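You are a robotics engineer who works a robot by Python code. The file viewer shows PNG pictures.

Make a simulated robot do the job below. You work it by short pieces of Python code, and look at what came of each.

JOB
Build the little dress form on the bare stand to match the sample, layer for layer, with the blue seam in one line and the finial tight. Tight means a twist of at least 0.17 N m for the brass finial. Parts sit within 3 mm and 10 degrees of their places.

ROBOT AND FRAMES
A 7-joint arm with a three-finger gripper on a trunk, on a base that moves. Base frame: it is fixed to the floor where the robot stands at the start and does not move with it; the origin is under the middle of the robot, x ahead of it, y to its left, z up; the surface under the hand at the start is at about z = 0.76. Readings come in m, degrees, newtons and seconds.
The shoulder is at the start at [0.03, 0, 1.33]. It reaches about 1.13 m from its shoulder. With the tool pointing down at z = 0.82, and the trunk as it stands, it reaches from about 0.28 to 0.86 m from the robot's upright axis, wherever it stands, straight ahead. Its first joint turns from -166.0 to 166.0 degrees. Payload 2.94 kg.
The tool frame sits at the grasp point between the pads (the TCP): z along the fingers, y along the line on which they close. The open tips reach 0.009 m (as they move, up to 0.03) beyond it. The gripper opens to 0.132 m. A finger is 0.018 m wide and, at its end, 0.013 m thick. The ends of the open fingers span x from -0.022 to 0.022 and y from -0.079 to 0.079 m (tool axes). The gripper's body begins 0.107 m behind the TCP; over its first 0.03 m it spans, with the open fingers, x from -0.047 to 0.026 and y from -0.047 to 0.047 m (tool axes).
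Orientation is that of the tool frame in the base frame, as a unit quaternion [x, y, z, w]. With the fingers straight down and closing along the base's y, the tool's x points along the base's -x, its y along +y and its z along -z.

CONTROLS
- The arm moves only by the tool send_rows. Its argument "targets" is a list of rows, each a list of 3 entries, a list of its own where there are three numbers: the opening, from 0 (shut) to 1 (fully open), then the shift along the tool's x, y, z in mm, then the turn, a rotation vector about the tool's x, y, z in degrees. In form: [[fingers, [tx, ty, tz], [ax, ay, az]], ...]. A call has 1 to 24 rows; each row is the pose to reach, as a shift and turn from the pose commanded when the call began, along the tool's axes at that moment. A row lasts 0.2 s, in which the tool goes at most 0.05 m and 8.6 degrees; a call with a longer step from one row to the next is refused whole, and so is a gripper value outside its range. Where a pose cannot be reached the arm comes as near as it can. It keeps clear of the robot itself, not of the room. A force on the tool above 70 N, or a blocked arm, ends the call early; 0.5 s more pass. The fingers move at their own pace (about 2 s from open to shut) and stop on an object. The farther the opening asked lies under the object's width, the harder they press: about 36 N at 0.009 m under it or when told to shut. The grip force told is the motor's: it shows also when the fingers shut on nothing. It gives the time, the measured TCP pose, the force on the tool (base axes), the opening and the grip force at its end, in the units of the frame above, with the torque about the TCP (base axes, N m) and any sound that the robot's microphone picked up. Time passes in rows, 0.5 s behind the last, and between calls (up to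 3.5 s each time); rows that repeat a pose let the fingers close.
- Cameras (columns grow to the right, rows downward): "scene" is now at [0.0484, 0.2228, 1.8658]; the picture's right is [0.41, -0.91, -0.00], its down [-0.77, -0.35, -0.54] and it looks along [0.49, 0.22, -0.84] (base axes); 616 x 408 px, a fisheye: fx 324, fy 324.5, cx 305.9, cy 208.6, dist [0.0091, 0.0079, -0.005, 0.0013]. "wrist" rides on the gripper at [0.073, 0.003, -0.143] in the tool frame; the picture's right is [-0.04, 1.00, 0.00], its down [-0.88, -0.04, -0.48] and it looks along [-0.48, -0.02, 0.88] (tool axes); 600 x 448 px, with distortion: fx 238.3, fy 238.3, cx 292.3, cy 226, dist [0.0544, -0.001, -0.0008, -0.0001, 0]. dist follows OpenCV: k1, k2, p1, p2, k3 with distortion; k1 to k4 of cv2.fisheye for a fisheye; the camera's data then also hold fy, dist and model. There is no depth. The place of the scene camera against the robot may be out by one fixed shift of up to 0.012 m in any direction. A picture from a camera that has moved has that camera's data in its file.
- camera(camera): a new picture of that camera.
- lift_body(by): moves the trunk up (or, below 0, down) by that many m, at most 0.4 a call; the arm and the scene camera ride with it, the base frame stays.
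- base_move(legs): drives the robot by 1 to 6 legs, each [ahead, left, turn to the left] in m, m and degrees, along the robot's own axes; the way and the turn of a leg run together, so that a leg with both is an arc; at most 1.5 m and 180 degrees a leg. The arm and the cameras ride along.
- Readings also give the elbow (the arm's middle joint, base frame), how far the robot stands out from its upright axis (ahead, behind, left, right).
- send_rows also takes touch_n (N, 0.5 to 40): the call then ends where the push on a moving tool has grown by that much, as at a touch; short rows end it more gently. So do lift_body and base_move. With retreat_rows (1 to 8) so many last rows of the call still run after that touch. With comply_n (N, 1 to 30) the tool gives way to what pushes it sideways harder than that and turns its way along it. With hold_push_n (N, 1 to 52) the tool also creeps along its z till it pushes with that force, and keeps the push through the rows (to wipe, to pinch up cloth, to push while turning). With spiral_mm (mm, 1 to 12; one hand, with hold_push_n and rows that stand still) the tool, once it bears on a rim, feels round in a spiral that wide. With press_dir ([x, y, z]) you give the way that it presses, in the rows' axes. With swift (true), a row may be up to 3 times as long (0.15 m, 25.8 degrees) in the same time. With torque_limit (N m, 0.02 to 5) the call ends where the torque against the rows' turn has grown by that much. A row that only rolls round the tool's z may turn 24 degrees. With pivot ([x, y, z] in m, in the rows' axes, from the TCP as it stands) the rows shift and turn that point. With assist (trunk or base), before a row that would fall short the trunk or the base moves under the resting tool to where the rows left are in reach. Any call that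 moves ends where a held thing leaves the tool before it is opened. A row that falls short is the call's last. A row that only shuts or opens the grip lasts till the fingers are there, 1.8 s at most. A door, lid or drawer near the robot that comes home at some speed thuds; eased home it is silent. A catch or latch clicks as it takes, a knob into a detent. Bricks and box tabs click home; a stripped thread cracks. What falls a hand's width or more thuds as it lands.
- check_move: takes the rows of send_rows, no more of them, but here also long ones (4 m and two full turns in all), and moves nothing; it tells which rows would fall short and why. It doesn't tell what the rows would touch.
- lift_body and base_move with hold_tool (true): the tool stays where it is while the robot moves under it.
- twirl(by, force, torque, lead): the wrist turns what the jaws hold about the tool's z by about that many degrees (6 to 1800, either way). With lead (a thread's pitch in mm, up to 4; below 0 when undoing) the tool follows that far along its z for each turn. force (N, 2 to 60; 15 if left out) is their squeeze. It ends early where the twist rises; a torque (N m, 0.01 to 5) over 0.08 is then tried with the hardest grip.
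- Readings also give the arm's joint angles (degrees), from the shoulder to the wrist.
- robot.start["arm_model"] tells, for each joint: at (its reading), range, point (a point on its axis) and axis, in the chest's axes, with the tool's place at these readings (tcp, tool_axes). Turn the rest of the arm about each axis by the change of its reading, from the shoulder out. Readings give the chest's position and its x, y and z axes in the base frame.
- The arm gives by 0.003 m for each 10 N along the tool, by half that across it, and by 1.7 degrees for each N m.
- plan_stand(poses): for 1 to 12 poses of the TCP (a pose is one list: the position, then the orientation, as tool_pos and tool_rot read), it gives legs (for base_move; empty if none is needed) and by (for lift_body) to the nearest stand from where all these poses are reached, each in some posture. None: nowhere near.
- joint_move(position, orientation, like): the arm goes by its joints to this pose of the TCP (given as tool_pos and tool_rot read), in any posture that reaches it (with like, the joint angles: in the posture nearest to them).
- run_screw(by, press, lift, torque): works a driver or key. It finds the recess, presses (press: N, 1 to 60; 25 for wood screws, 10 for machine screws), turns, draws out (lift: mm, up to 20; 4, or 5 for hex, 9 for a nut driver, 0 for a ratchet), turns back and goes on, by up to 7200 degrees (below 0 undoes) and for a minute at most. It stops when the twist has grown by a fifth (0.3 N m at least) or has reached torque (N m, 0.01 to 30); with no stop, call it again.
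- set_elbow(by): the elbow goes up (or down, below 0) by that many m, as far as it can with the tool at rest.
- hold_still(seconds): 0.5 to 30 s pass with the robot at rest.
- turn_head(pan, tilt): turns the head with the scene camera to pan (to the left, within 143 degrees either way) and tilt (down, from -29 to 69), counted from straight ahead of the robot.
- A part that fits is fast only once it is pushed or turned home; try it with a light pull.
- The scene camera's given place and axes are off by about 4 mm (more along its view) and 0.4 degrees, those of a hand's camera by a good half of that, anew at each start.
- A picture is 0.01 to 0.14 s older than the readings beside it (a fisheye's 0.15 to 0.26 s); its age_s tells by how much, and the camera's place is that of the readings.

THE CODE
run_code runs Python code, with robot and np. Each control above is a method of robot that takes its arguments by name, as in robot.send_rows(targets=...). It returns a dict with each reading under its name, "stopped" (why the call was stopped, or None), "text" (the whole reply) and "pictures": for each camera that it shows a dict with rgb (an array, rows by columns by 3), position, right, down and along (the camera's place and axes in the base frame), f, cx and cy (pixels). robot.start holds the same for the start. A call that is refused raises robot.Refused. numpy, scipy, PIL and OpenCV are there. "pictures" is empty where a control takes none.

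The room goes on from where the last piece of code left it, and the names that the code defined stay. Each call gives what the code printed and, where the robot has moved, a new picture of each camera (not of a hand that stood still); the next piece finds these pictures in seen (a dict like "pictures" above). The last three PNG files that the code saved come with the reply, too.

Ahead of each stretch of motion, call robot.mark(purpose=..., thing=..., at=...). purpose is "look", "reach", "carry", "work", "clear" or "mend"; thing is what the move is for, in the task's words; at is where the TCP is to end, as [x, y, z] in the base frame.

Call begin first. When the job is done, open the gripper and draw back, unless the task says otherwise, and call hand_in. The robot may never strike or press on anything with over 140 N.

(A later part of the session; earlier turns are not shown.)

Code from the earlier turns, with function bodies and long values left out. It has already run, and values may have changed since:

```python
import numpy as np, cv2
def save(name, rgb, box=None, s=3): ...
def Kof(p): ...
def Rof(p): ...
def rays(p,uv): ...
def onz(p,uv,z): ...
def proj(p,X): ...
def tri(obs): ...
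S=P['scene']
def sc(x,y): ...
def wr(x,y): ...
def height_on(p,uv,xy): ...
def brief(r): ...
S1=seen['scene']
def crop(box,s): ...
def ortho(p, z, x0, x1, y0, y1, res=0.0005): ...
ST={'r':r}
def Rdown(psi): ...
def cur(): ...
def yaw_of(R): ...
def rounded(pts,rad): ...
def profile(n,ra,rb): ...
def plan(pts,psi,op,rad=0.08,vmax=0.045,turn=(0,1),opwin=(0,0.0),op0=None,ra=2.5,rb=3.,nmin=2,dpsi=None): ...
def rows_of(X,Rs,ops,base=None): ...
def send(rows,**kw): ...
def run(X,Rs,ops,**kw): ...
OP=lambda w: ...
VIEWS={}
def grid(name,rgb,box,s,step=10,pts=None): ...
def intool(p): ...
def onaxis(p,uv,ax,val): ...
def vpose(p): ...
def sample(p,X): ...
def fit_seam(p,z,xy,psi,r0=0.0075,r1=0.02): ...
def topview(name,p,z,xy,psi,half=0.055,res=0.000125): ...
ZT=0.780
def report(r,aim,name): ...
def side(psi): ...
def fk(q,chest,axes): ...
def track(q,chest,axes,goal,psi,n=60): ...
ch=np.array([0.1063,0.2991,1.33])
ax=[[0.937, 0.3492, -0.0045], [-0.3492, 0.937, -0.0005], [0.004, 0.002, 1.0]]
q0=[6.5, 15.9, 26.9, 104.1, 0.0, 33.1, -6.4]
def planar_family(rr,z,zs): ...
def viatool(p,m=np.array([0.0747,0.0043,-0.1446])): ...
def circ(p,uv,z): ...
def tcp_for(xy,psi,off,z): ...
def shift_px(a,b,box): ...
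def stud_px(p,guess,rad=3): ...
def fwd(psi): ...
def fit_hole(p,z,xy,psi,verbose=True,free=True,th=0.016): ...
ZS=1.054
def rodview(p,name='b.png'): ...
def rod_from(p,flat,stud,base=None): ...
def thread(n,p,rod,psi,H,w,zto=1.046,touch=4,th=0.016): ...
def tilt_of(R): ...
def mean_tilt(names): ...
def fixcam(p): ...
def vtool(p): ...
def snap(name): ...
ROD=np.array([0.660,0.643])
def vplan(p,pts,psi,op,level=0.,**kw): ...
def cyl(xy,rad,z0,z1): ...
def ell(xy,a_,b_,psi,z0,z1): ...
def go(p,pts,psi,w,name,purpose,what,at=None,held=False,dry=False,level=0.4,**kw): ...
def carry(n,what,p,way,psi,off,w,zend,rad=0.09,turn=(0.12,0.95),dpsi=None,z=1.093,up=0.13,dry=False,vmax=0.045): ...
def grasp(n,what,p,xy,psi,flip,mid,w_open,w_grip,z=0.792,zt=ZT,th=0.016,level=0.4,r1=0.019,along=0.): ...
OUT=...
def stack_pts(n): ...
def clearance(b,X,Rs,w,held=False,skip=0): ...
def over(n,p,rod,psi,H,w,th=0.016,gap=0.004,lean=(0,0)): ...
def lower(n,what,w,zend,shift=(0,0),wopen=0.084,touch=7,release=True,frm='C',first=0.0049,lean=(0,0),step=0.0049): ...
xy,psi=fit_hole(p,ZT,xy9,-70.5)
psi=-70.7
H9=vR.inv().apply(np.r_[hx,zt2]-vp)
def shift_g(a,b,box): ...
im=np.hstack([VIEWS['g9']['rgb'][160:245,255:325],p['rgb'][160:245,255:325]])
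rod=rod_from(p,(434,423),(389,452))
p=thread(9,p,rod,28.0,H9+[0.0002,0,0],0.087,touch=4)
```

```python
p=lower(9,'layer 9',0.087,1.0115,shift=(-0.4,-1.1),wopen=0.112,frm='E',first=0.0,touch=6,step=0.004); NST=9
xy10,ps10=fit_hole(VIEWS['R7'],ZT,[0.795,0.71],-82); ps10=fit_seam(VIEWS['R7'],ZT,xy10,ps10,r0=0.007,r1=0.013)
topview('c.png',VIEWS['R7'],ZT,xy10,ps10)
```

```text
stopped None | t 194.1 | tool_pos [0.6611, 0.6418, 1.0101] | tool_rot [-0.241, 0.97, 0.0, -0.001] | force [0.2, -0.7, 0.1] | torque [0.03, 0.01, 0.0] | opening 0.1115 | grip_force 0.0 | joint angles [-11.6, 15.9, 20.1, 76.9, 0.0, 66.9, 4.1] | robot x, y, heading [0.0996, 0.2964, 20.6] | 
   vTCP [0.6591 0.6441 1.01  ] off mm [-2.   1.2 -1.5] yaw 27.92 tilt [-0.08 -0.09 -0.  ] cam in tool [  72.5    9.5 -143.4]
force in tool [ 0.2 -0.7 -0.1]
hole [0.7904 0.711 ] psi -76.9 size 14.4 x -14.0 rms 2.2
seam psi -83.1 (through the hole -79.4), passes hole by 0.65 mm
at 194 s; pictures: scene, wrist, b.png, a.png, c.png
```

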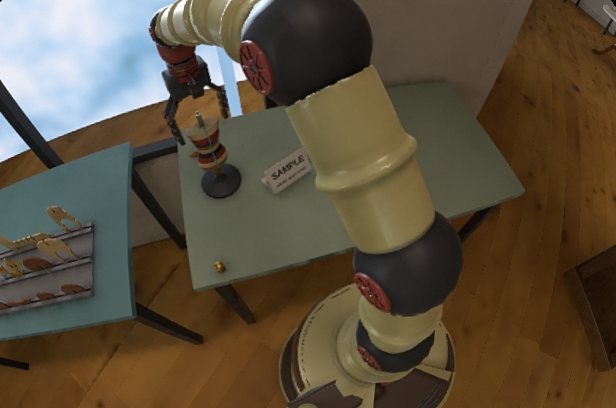

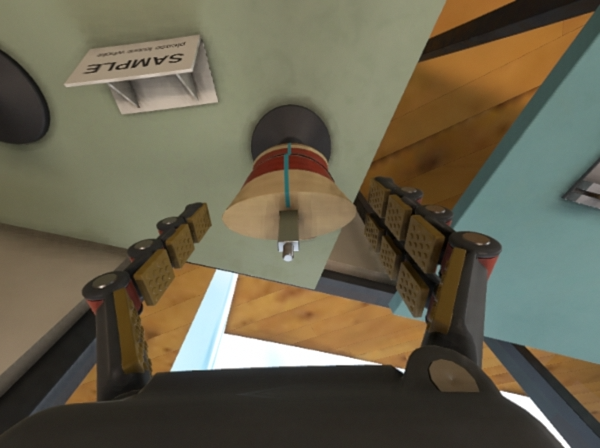

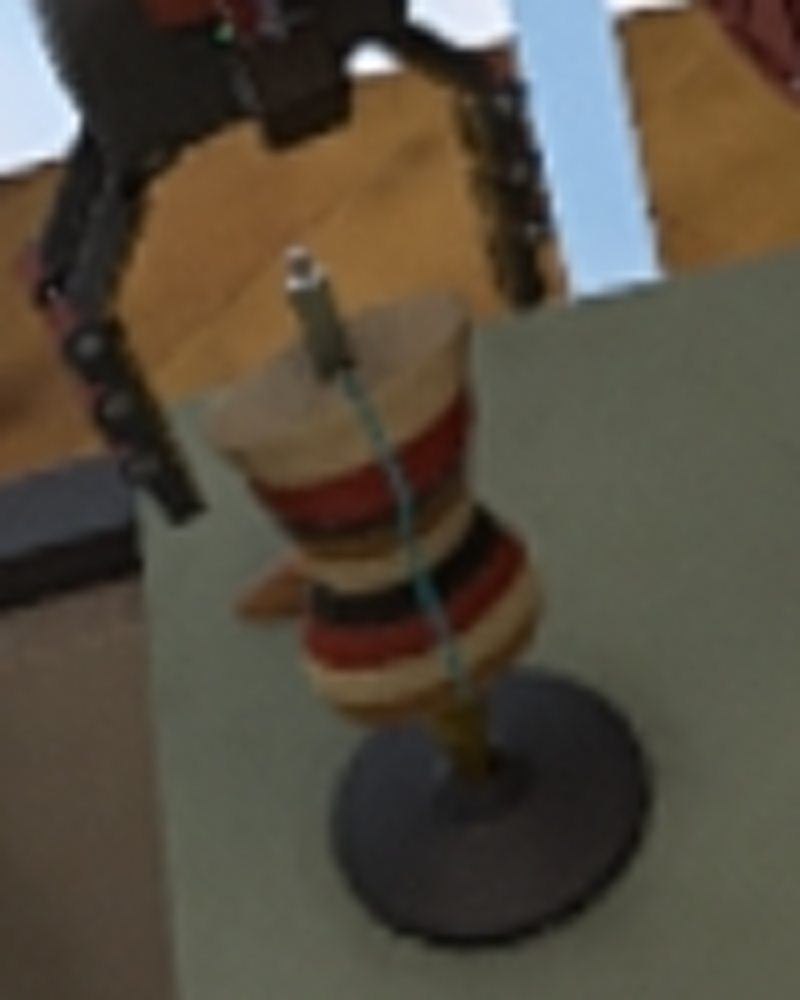

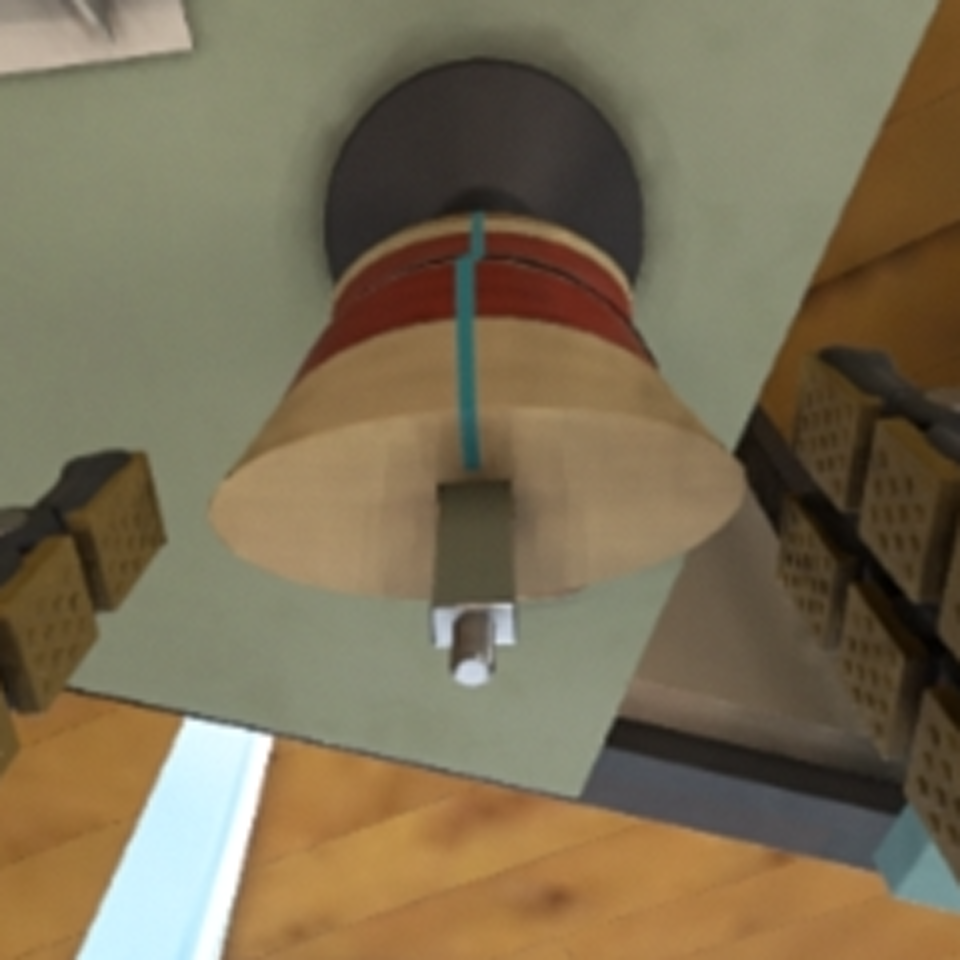

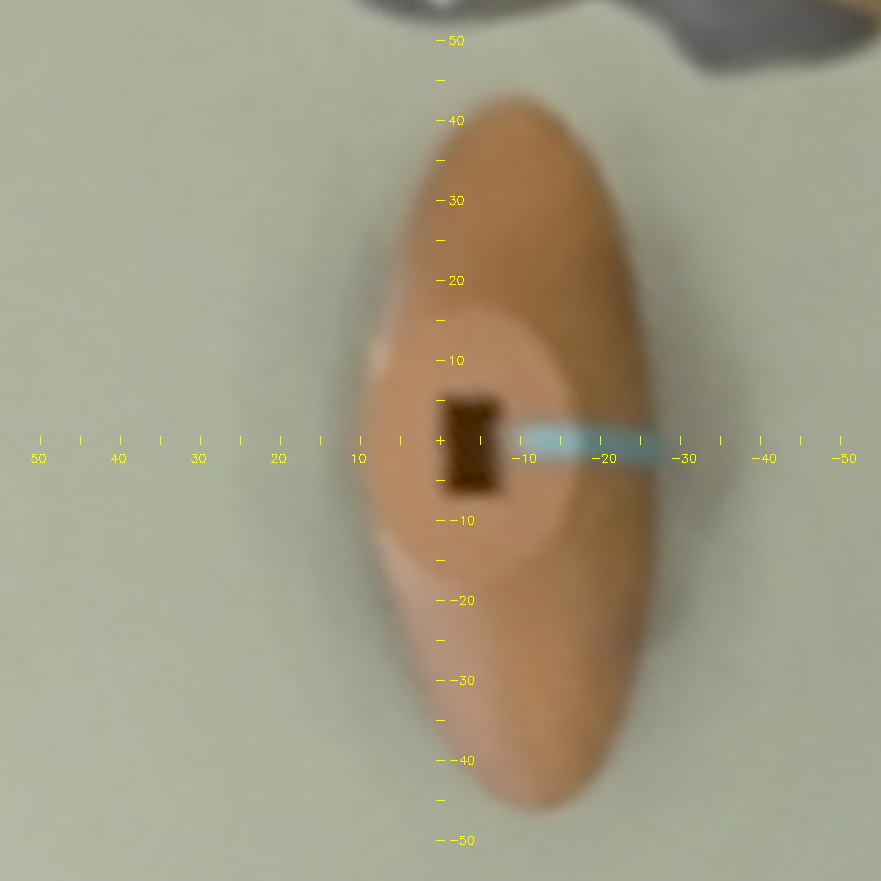

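```python
xy10,ps10=fit_hole(VIEWS['R7'],ZT,[0.7865,0.7108],-78); ps10=fit_seam(VIEWS['R7'],ZT,xy10,ps10,r0=0.007,r1=0.013)
s0=robot.start
def overlay(p,q,chest,axes,box,name,sc_=5):
    P_,R_,J,pts=fk(q,np.array(chest),axes); d=(pts[4]-pts[5]);d/=np.linalg.norm(d); out=[]
    for s in np.arange(0,0.29,0.04):
        c=pts[5]+d*s; n=np.cross(d,c-p['position']);n/=np.linalg.norm(n)
        out+= [c+n*k for k in(-.06,-.05,-.04,0,.04,.05,.06)]
    d=pts[5]-P_;d/=np.linalg.norm(d)
    for s in (0.12,0.16,0.2,0.24):
        c=P_+d*s; n=np.cross(d,c-p['position']);n/=np.linalg.norm(n); out+=[c+n*k for k in(-.05,0,.05)]
    grid(name,p['rgb'],box,sc_,20,pts=proj(p,out))
overlay(S,s0['joint angles'],s0['chest position'],s0['chest axes'],(440,130,616,300),'a.png',6)
overlay(S1,q0,ch,ax,(240,0,380,200),'b.png',5)
r=ST['r']; print(r['joint angles'],r['chest position'])
for dz in (0,0.1,0.15,0.2):
    fam=planar_family(0.797,0.791,1.03+dz); print(dz,fam[2:6])
```

```text
hole [0.7862 0.7109] psi -77.0 size 12.3 x 7.6 rms 3.8
seam psi -80.1 (through the hole -76.1), passes hole by 0.70 mm
[-11.6, 15.9, 20.1, 76.9, 0.0, 66.9, 4.1] [0.1039, 0.2989, 1.0331]
0 [(60, -5, 67, 58), (55, 5, 61, 59), (51, 15, 54, 60), (47, 25, 46, 62)]
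0.1 [(68, -5, 66, 51), (63, 5, 60, 52), (59, 15, 53, 53), (55, 25, 45, 55)]
0.15 [(72, -5, 64, 48), (67, 5, 58, 49), (63, 15, 51, 50), (59, 25, 43, 52)]
0.2 [(77, -5, 62, 46), (72, 5, 55, 47), (68, 15, 48, 48), (65, 25, 40, 51)]
at 194 s; pictures: a.png, b.png
```

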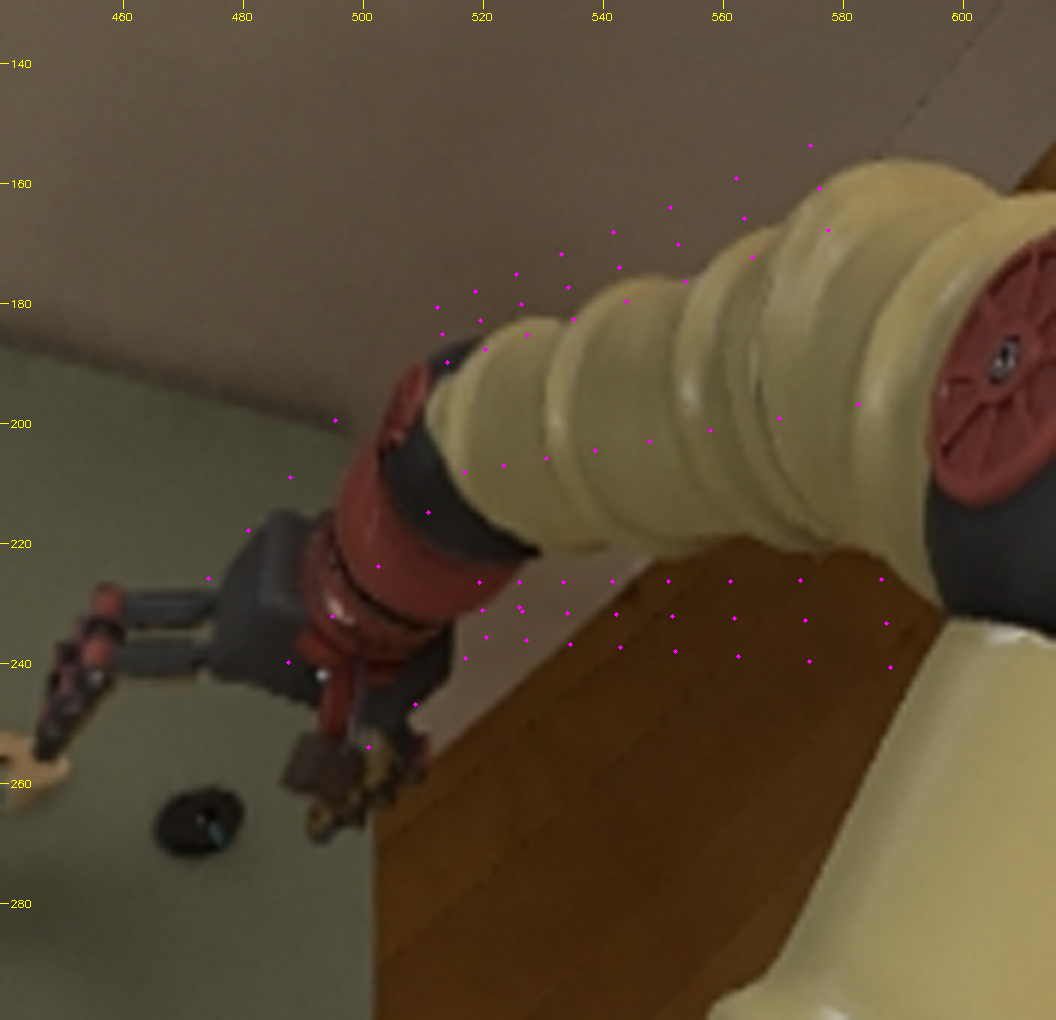

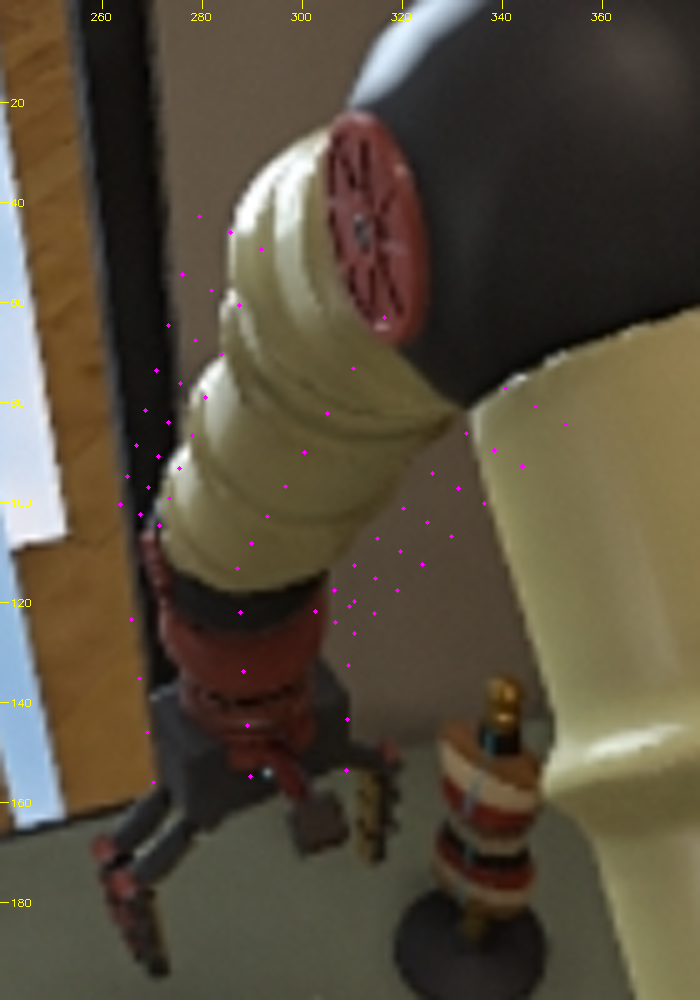

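```python
p=VIEWS['R9']; vp,vR=vpose(p); g=xy10+side(-78)*0.0012
pts=[vp+[0,0,0.04],np.r_[vp[:2]+0.07*fwd(28)[:2],1.06],[g[0]+0.004,g[1]+0.002,1.0],[g[0],g[1],0.845]]
X,Rs,ops,b=vplan(p,pts,-78,OP(0.060),level=0.4,rad=[0.02,0.035,0.05],turn=(0.2,0.92),ra=3.5,rb=3,vmax=0.04,op0=OP(0.112),opwin=(0.2,0))
rows=rows_of(X,Rs,ops,b); print(len(rows),robot.check_move(targets=rows)['text'])
k=sum(o>0.6 for o in ops)+4
print(clearance(b,X[:k],Rs[:k],0.112,skip=1),'\n',clearance(b,X,Rs,0.06,skip=k-4))
c1=clearance(b,X[:k],Rs[:k],0.112,skip=1);c2=clearance(b,X,Rs,0.06,skip=k-4)
assert min(v[0] for v in list(c1.values())+list(c2.values()))>0.008
robot.mark(purpose='reach',thing='layer 10, the tan shoulder piece',at=[float(g[0]),float(g[1]),0.791])
r=send(rows); p=report(r,X[-1],'h10')
def forearm_gap(r,tip=None):
    P_,R_,J,pts=fk(r['joint angles'],np.array(r['chest position']),r['chest axes']); off=np.array(r['tool_pos'])-P_
    a=pts[5]+off;d=pts[4]-pts[5];d/=np.linalg.norm(d); t=np.r_[ROD,ZS]-a; return np.linalg.norm(t-d*(t@d))-0.042
print('forearm gap',forearm_gap(r))
xy,psi=fit_hole(p,ZT,xy10,-78); psi=fit_seam(p,ZT,xy,psi,r0=0.007,r1=0.013)
topview('a.png',p,ZT,xy,psi)
```

```text
21 every row is in reach
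{'rod': (0.048, 1), 'stack': (0.008, 2), 'sample': (0.281, 1), 'sign': (0.172, 1), 'finial': (0.287, 1), 'foot': (0.208, 1)} 
 {'rod': (0.028, 5), 'stack': (0.024, 5), 'sample': (0.316, 5), 'sign': (0.207, 16), 'finial': (0.346, 5), 'foot': (0.049, 20)}
Traceback (most recent call last):
  File "code70", line 9, in <module>
    assert min(v[0] for v in list(c1.values())+list(c2.values()))>0.008
           ^^^^^^^^^^^^^^^^^^^^^^^^^^^^^^^^^^^^^^^^^^^^^^^^^^^^^^^^^^^^
AssertionError
at 194 s; pictures: scene, wrist
```

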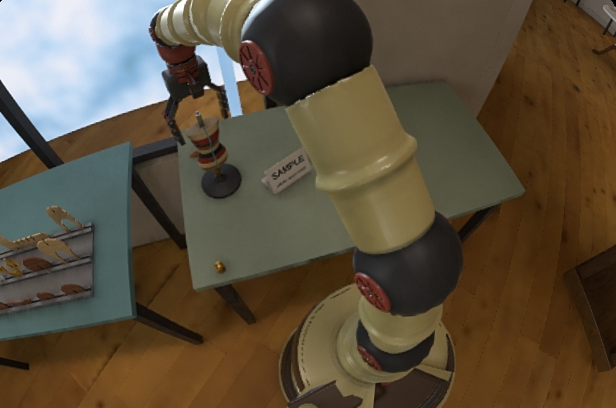

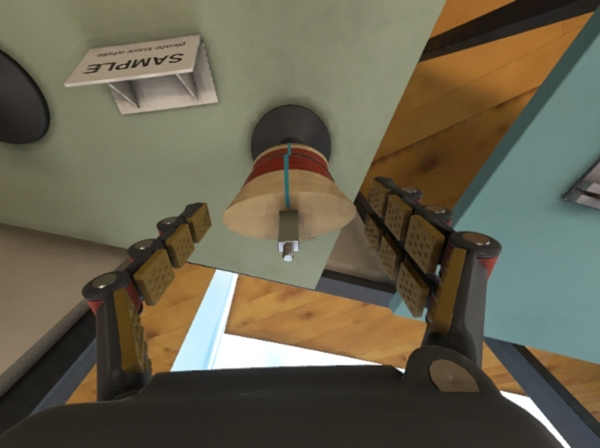

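```python
robot.mark(purpose='reach',thing='layer 10, the tan shoulder piece',at=[float(g[0]),float(g[1]),0.791])
r=send(rows); p=report(r,X[-1],'h10')
def forearm_gap(r,tip=None):
    P_,R_,J,pts=fk(r['joint angles'],np.array(r['chest position']),r['chest axes']); off=np.array(r['tool_pos'])-P_
    a=pts[5]+off;d=pts[4]-pts[5];d/=np.linalg.norm(d); t=np.r_[ROD,ZS]-a; return np.linalg.norm(t-d*(t@d))-0.042
print('forearm gap',forearm_gap(r))
xy,psi=fit_hole(p,ZT,xy10,-78); psi=fit_seam(p,ZT,xy,psi,r0=0.007,r1=0.013)
topview('a.png',p,ZT,xy,psi)
```

```text
stopped None | t 198.7 | tool_pos [0.7906, 0.7068, 0.8459] | tool_rot [0.627, 0.779, -0.002, -0.002] | force [0.3, -0.2, 0.3] | torque [0.0, -0.01, -0.02] | opening 0.0602 | grip_force 0.1 | joint angles [-10.7, 45.4, 16.9, 52.8, 0.2, 64.8, 108.9] | robot x, y, heading [0.0996, 0.2964, 20.6] | 
   vTCP [0.7885 0.7102 0.846 ] off mm [ 1.1 -1.   1. ] yaw -77.78 tilt [-0.04  0.28  0.  ] cam in tool [  75.2    4.9 -143.9]
forearm gap 0.0747968751451186
hole [0.7862 0.7109] psi -76.8 size 12.5 x 7.6 rms 3.9
seam psi -76.2 (through the hole -76.7), passes hole by -0.10 mm
at 199 s; pictures: scene, wrist, a.png
```

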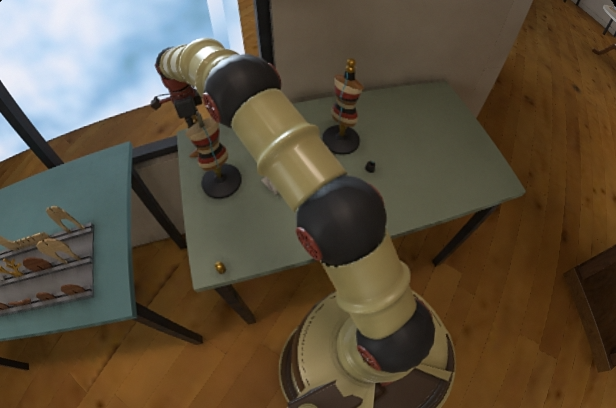

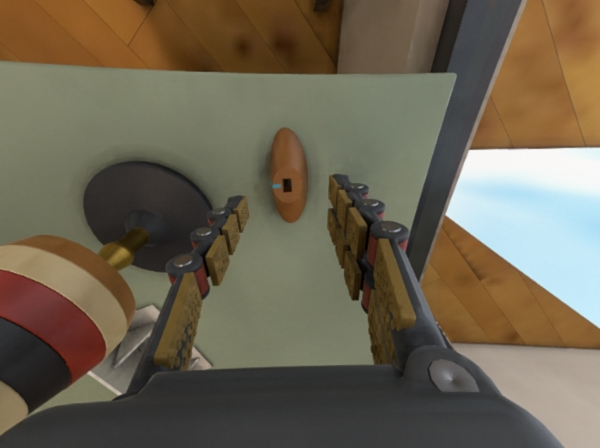

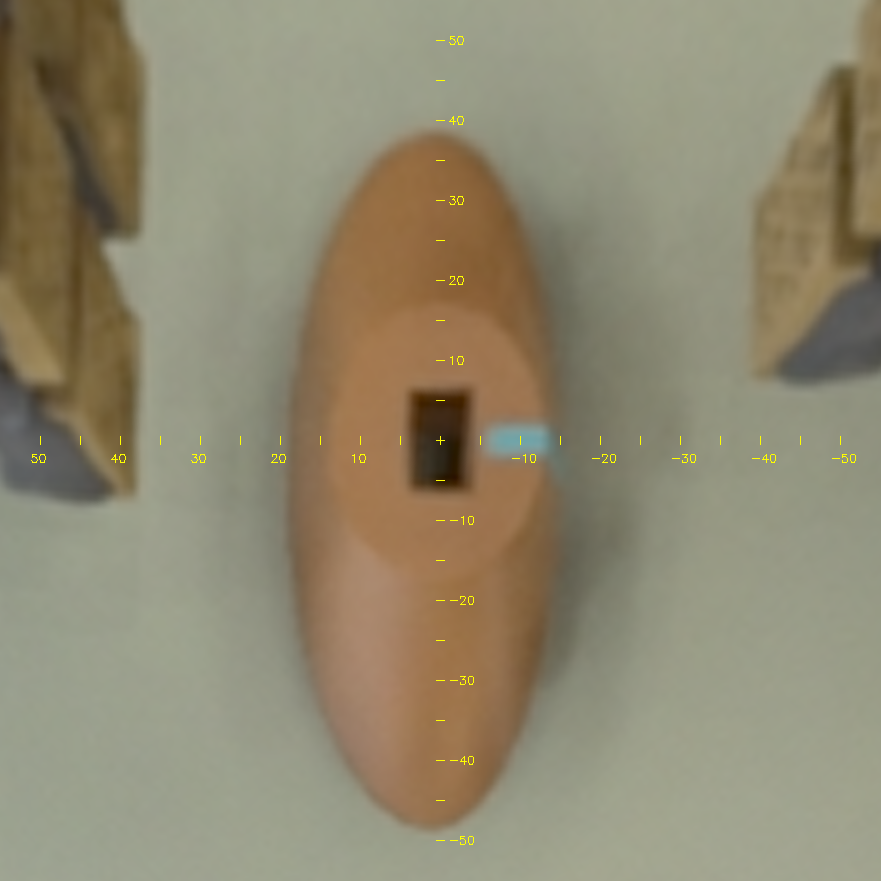

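```python
H10,d10=grasp(10,'layer 10, the tan shoulder piece',p,xy,-76.8,False,0.0011,0.060,0.0295,z=0.7925,level=0.4,r1=0.0125)
print('forearm gap',forearm_gap(ST['r']))
```

```text
{'rod': (0.083, 1), 'stack': (0.059, 5), 'sample': (0.329, 0), 'sign': (0.192, 6), 'finial': (0.351, 6), 'foot': (0.031, 3)}
stopped None | t 201.6 | tool_pos [0.7892, 0.7101, 0.7913] | tool_rot [0.621, 0.784, 0.001, 0.0] | force [0.1, 0.3, -0.1] | torque [-0.02, 0.0, 0.0] | opening 0.0344 | grip_force 16.2 | joint angles [-10.9, 47.6, 18.9, 53.1, 0.1, 59.7, 108.0] | robot x, y, heading [0.0996, 0.2964, 20.6] | 
   vTCP [0.787  0.7123 0.7934] off mm [-0.3  1.1  0.9] yaw -76.83 tilt [ 0.03 -0.06 -0.  ] cam in tool [  74.1    4.7 -145.8]
hole [0.7857 0.7106] psi -77.0 size 12.9 x 7.7 rms 4.5
seam psi -77.0 (through the hole -76.7), passes hole by 0.05 mm
hole in tool [-0.0013 -0.0017  0.013 ] turned in hand 0.1
forearm gap 0.034042285450799244
at 202 s; pictures: scene, wrist, a.png
```

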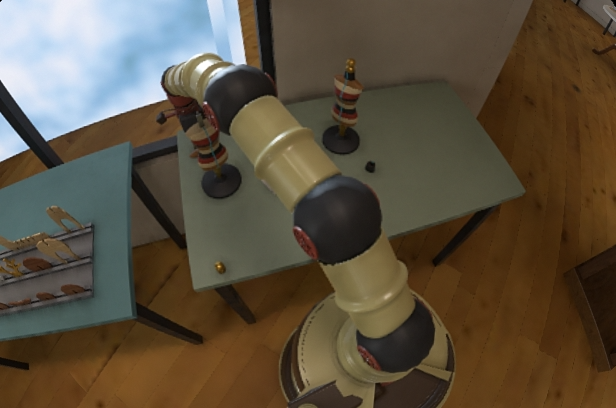

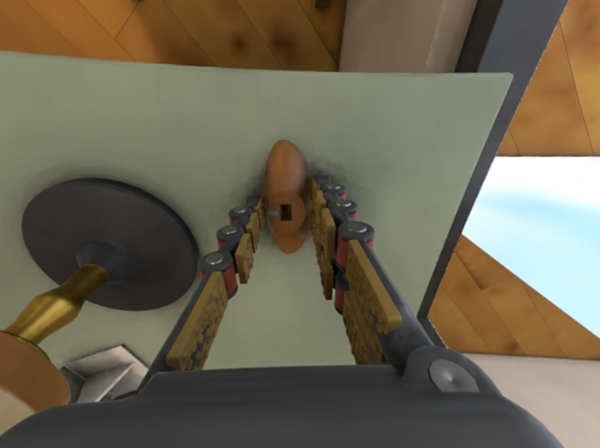

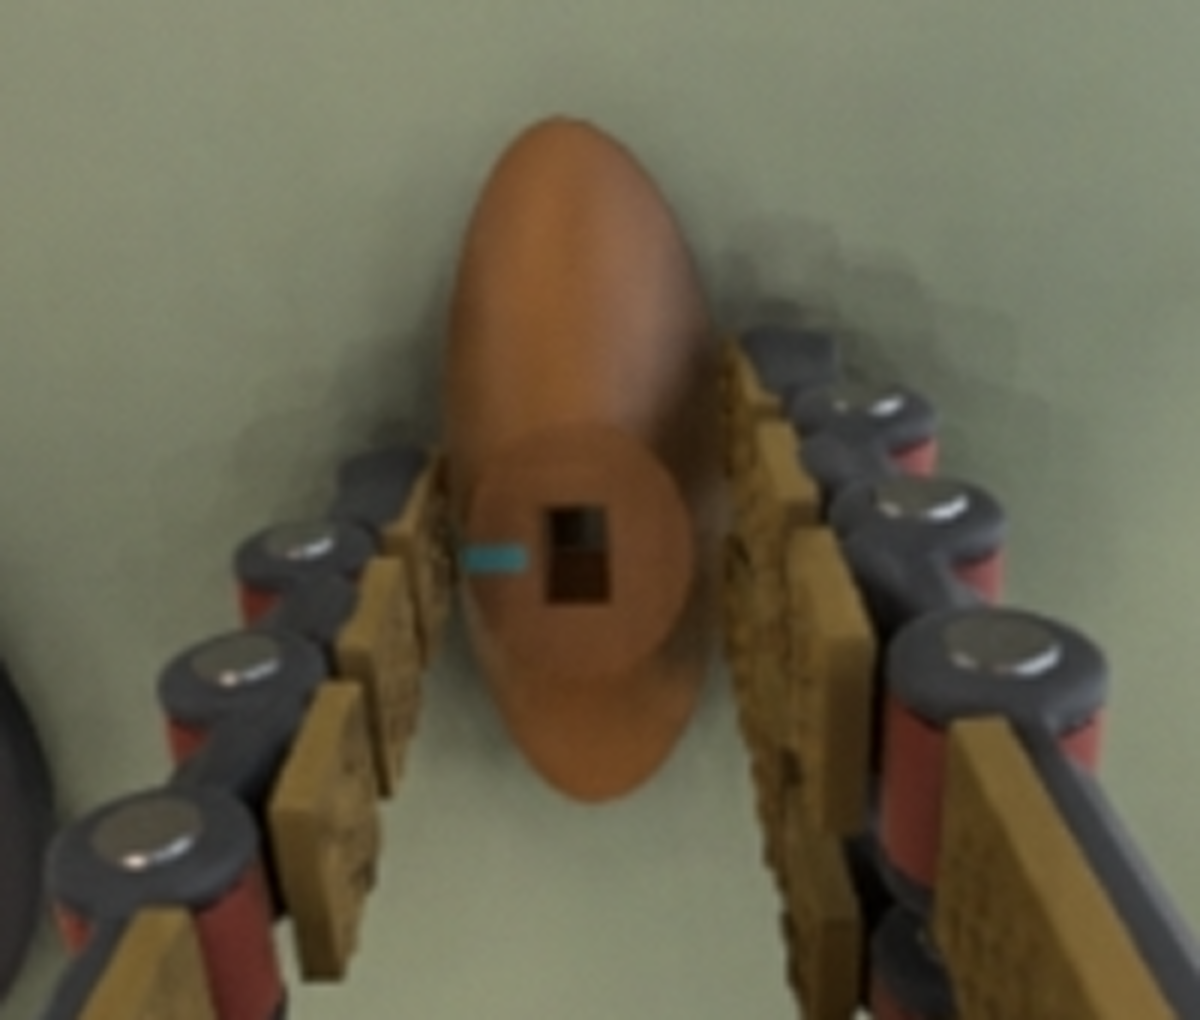

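```python
p=carry(10,'layer 10, the tan shoulder piece',VIEWS['g10'],[],-62,(0.036,-0.034),0.0295,1.033,rad=[0.075],up=0.315,z=1.096,turn=(0.2,0.95),vmax=0.042)
im=np.hstack([VIEWS['g10']['rgb'][135:260,255:320],p['rgb'][135:260,255:320]]); save('c.png',(255*(im/255.)**0.7).astype(np.uint8),None,8)
print(shift_px(VIEWS['g10'],p,(266,205,280,221)))
```

```text
13 every row is in reach {'rod': (0.02, 12), 'stack': (0.062, 1), 'sample': (0.285, 12), 'sign': (0.197, 1), 'finial': (0.364, 2), 'foot': (0.044, 1)}
stopped None | t 204.7 | tool_pos [0.7076, 0.6256, 1.0927] | tool_rot [0.517, 0.856, -0.001, 0.0] | force [0.2, 0.5, -0.6] | torque [-0.01, 0.01, 0.0] | opening 0.0344 | grip_force 15.8 | joint angles [-8.3, 21.3, 13.2, 66.1, -0.1, 79.2, 91.1] | robot x, y, heading [0.0996, 0.2964, 20.6] | 
   vTCP [0.7073 0.6261 1.0949] off mm [ 0.3 -1.1 -1.1] yaw -62.19 tilt [-0.43  0.05 -0.  ] cam in tool [  72.8    6.4 -145.6]
(0.9901032204688793, np.float32(0.016601562), np.float32(-0.04762268))
at 205 s; pictures: scene, wrist, b.png, a.png, c.png
```

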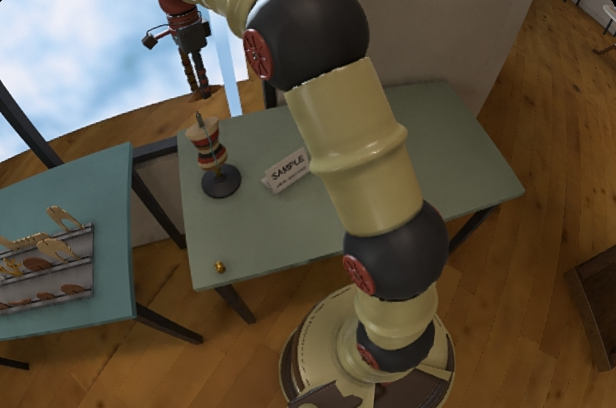

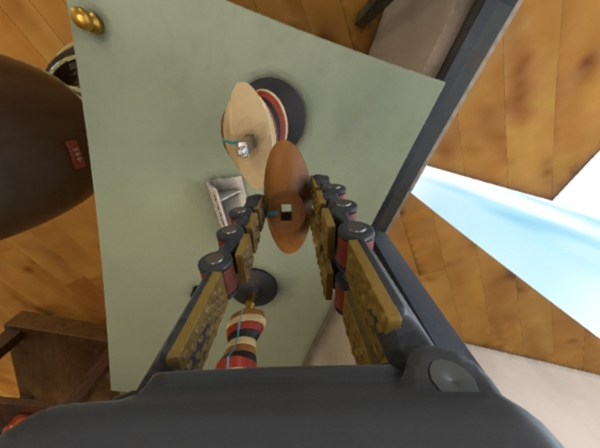

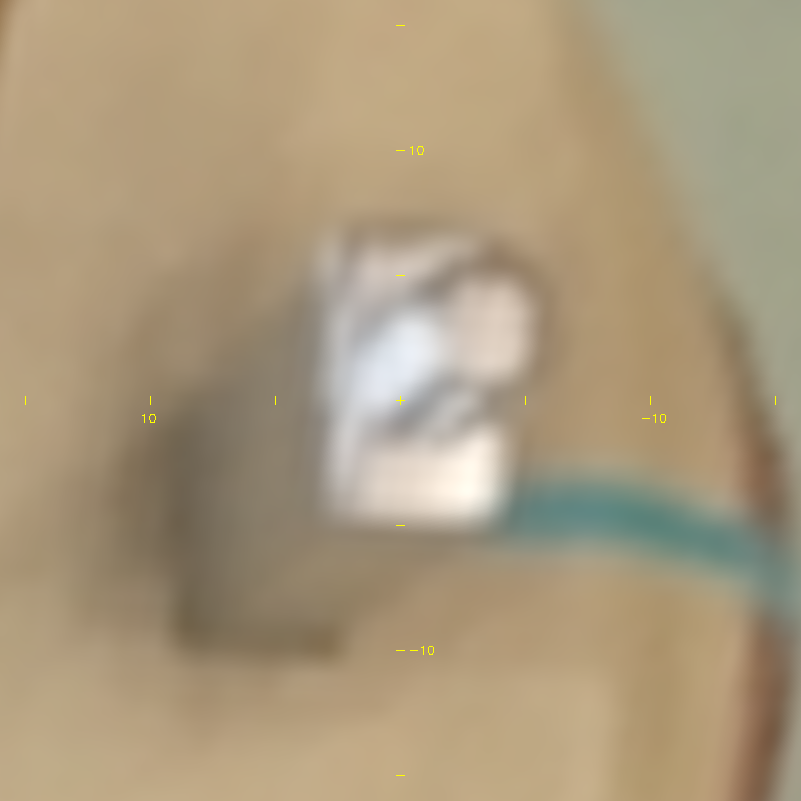

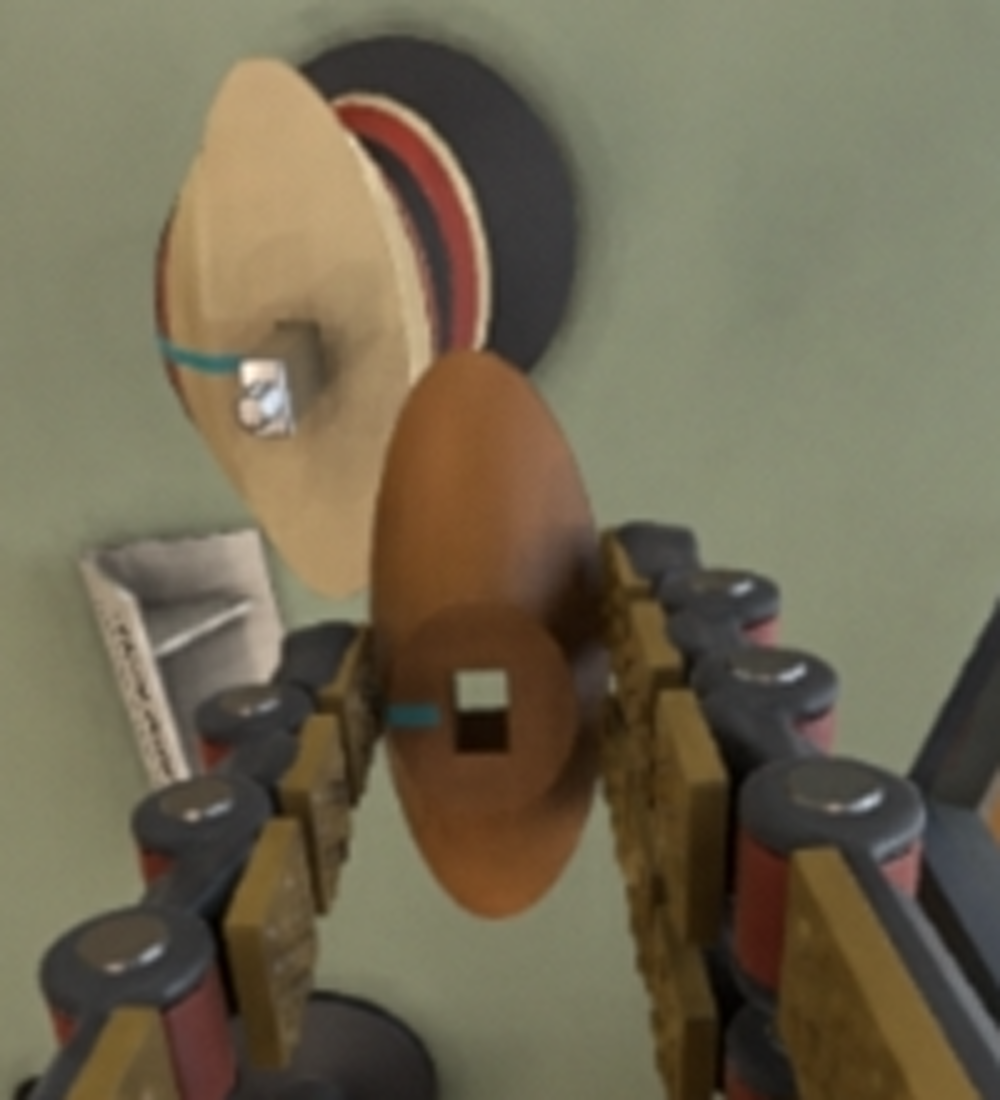

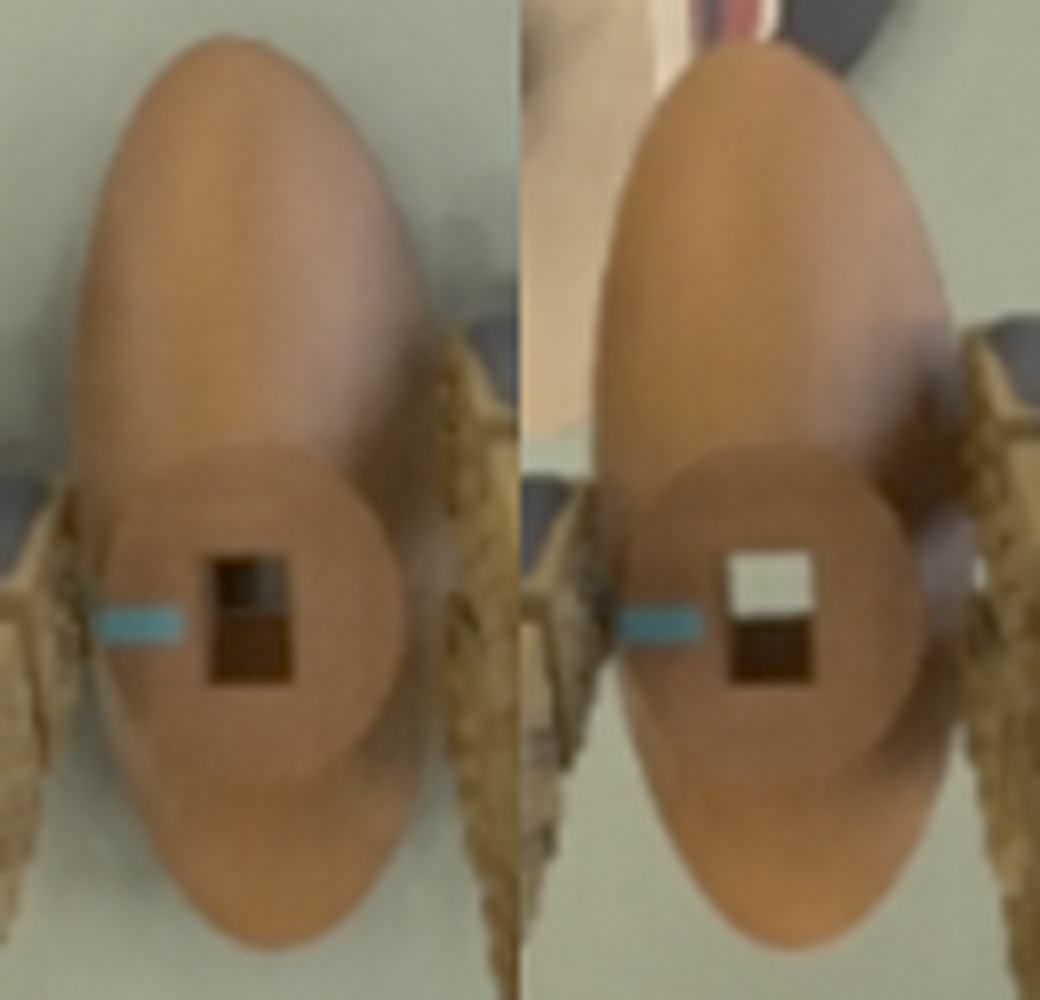

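```python
rod=rod_from(p,(412,378),(484,328))
p=over(10,p,rod,-62.1,H10,0.0295,gap=0.004)
```

```text
rod by flat [0.66  0.642] by stud [0.6597 0.6422] diff mm along/side [-0.33 -0.18]
stopped None | t 206.0 | tool_pos [0.662, 0.6435, 1.0861] | tool_rot [0.515, 0.857, -0.003, 0.001] | force [0.3, 0.1, -0.1] | torque [-0.04, 0.0, -0.02] | opening 0.0344 | grip_force 15.9 | joint angles [-11.8, 16.1, 15.5, 72.3, -0.2, 76.1, 94.2] | robot x, y, heading [0.0996, 0.2964, 20.6] | 
   vTCP [0.6601 0.6445 1.0857] off mm [-0.6  0.4 -1.3] yaw -61.91 tilt [-0.44  0.03 -0.  ] cam in tool [  73.4    4.9 -143.3]
stud if centred [[286.0244 202.4231]] rod in tool by readings [-0.5  0.4]
at 206 s; pictures: scene, wrist, a.png
```

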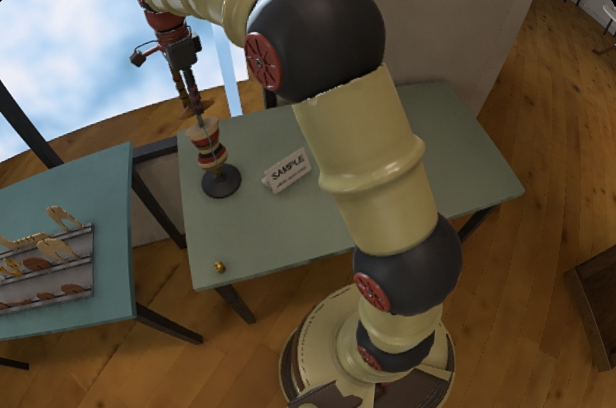

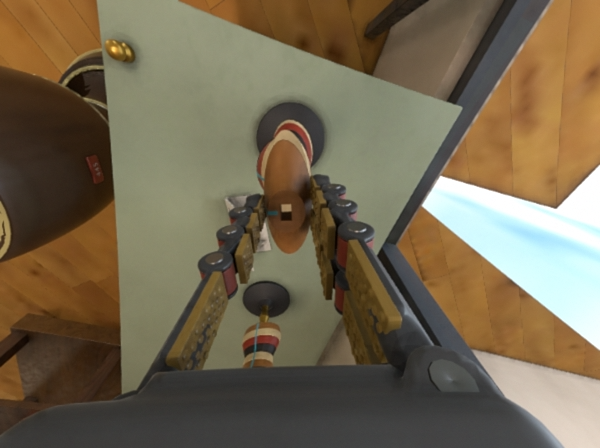

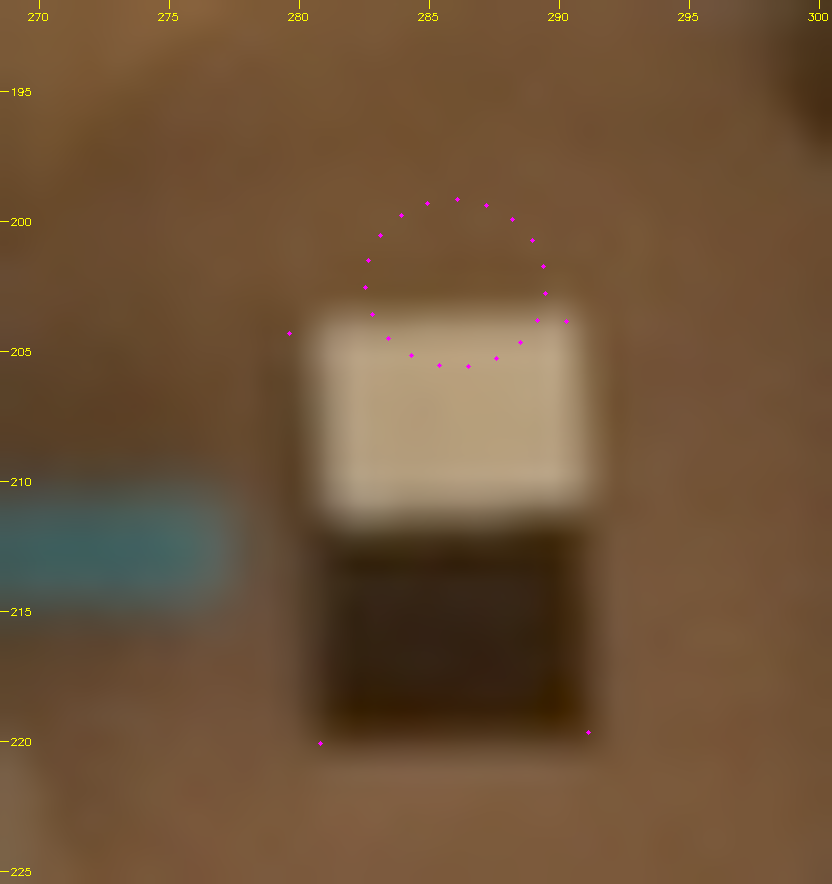

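```python
p=lower(10,'layer 10',0.0295,1.0335,shift=(0.9,0.2),wopen=0.052,first=0.002,touch=5,step=0.004)
```

```text
stopped None | t 209.7 | tool_pos [0.6625, 0.6428, 1.0349] | tool_rot [0.515, 0.857, 0.0, -0.001] | force [0.3, 0.0, -0.4] | torque [0.01, 0.0, -0.03] | opening 0.0517 | grip_force 0.1 | joint angles [-11.6, 15.9, 18.6, 75.6, 0.2, 69.7, 93.9] | robot x, y, heading [0.0996, 0.2964, 20.6] | 
   vTCP [0.6611 0.645  1.0354] off mm [ 1.2 -0.4  1.9] yaw -61.84 tilt [-0.08  0.08 -0.  ] cam in tool [  74.3    5.9 -144.1]
force in tool [-0.1  0.3  0.4]
at 210 s; pictures: scene, wrist, b.png, a.png
```

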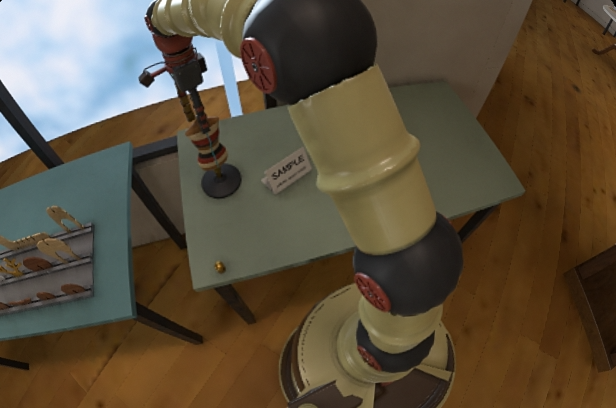

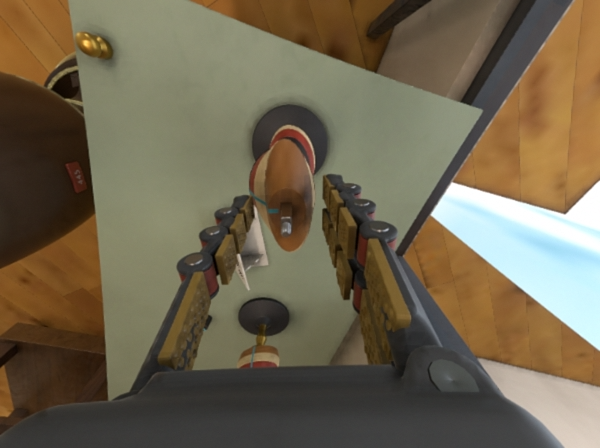

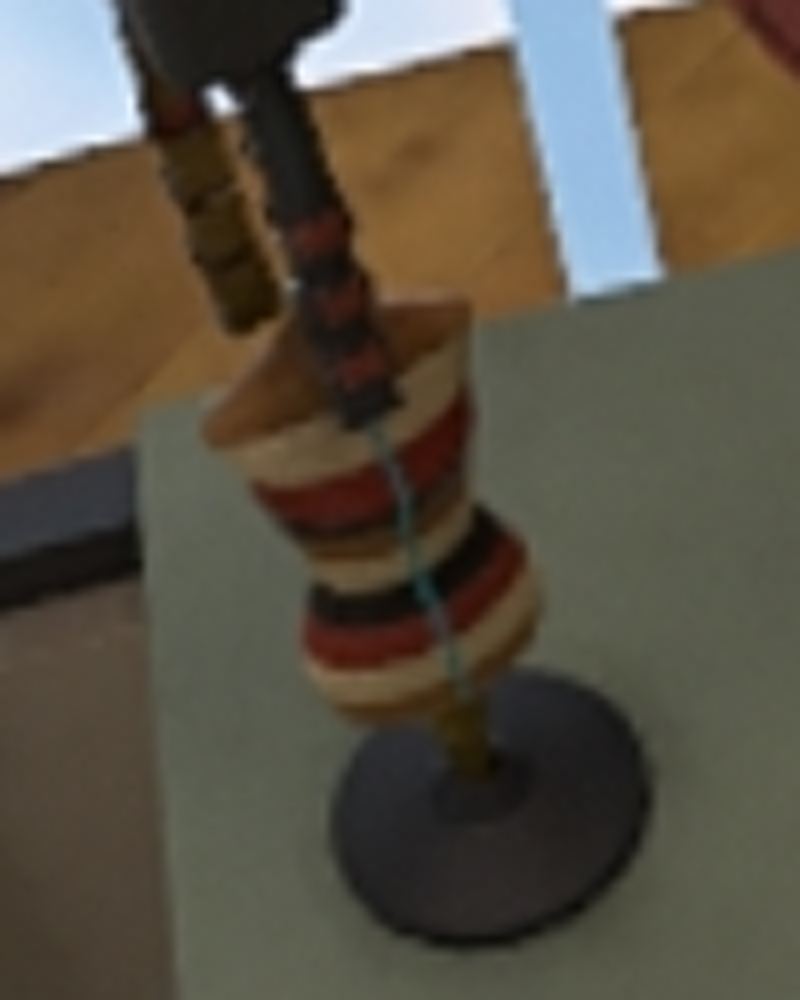

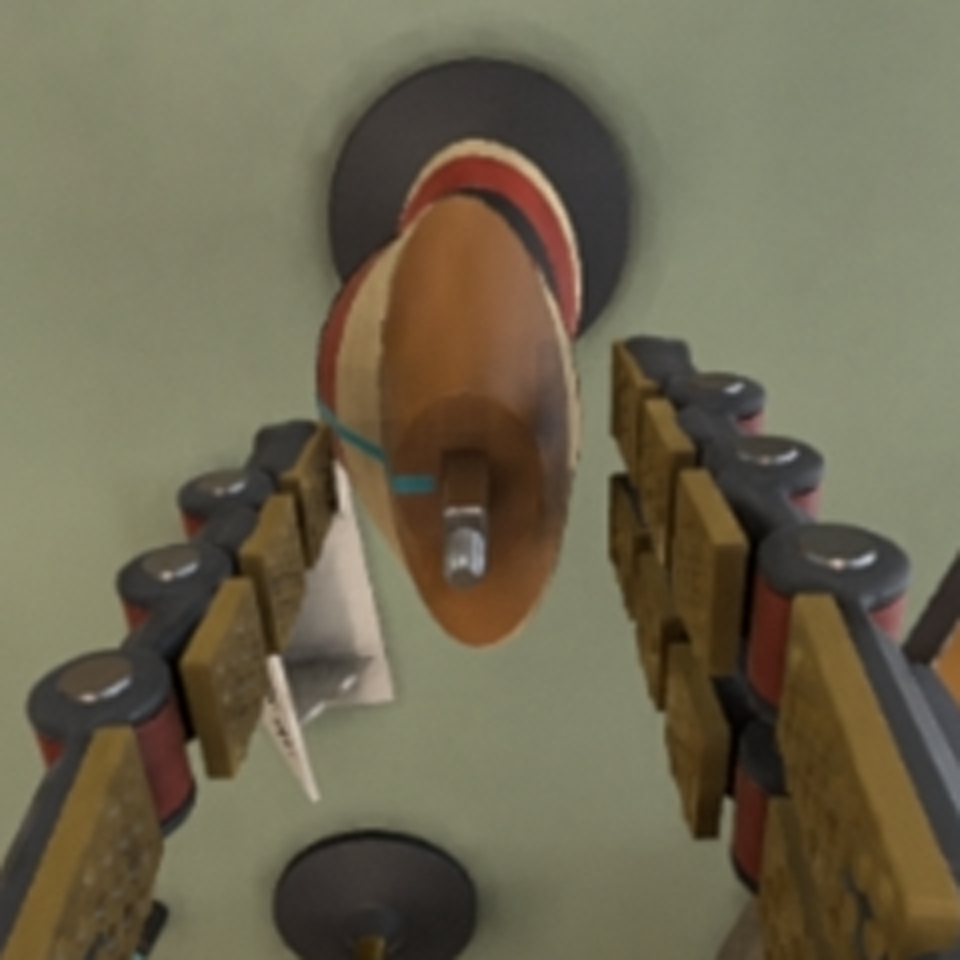

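```python
NST=10; OUT[10]=(0.017,0.0135,0.0135)
X_,e=tri([(VIEWS['h9'],(556.3,221)),(VIEWS['h6'],(163.5,215.5)),(VIEWS['h2'],(344.5,266.5))]);print(X_,e)
ZN=0.788
for nm in('h9','h6','h2'):
    c=onz(VIEWS[nm],proj(VIEWS[nm],[X_]),ZN)[0,:2]; xy11,ps11=fit_hole(VIEWS[nm],ZN,c,40,th=0.024)
    topview({'h9':'a','h6':'b','h2':'c'}[nm]+'.png',VIEWS[nm],ZN,xy11,40,half=0.035,res=0.0001)
```

```text
[0.6466 0.1895 0.7906] [0.0004, 0.001, 0.0012]
hole [0.6481 0.1924] psi 45.8 size 12.2 x 7.5 rms 3.1
hole [0.6495 0.1874] psi 46.1 size 12.4 x 7.5 rms 2.7
hole [0.6476 0.1896] psi 46.3 size 12.6 x 7.5 rms 2.3
at 210 s; pictures: a.png, b.png, c.png
```

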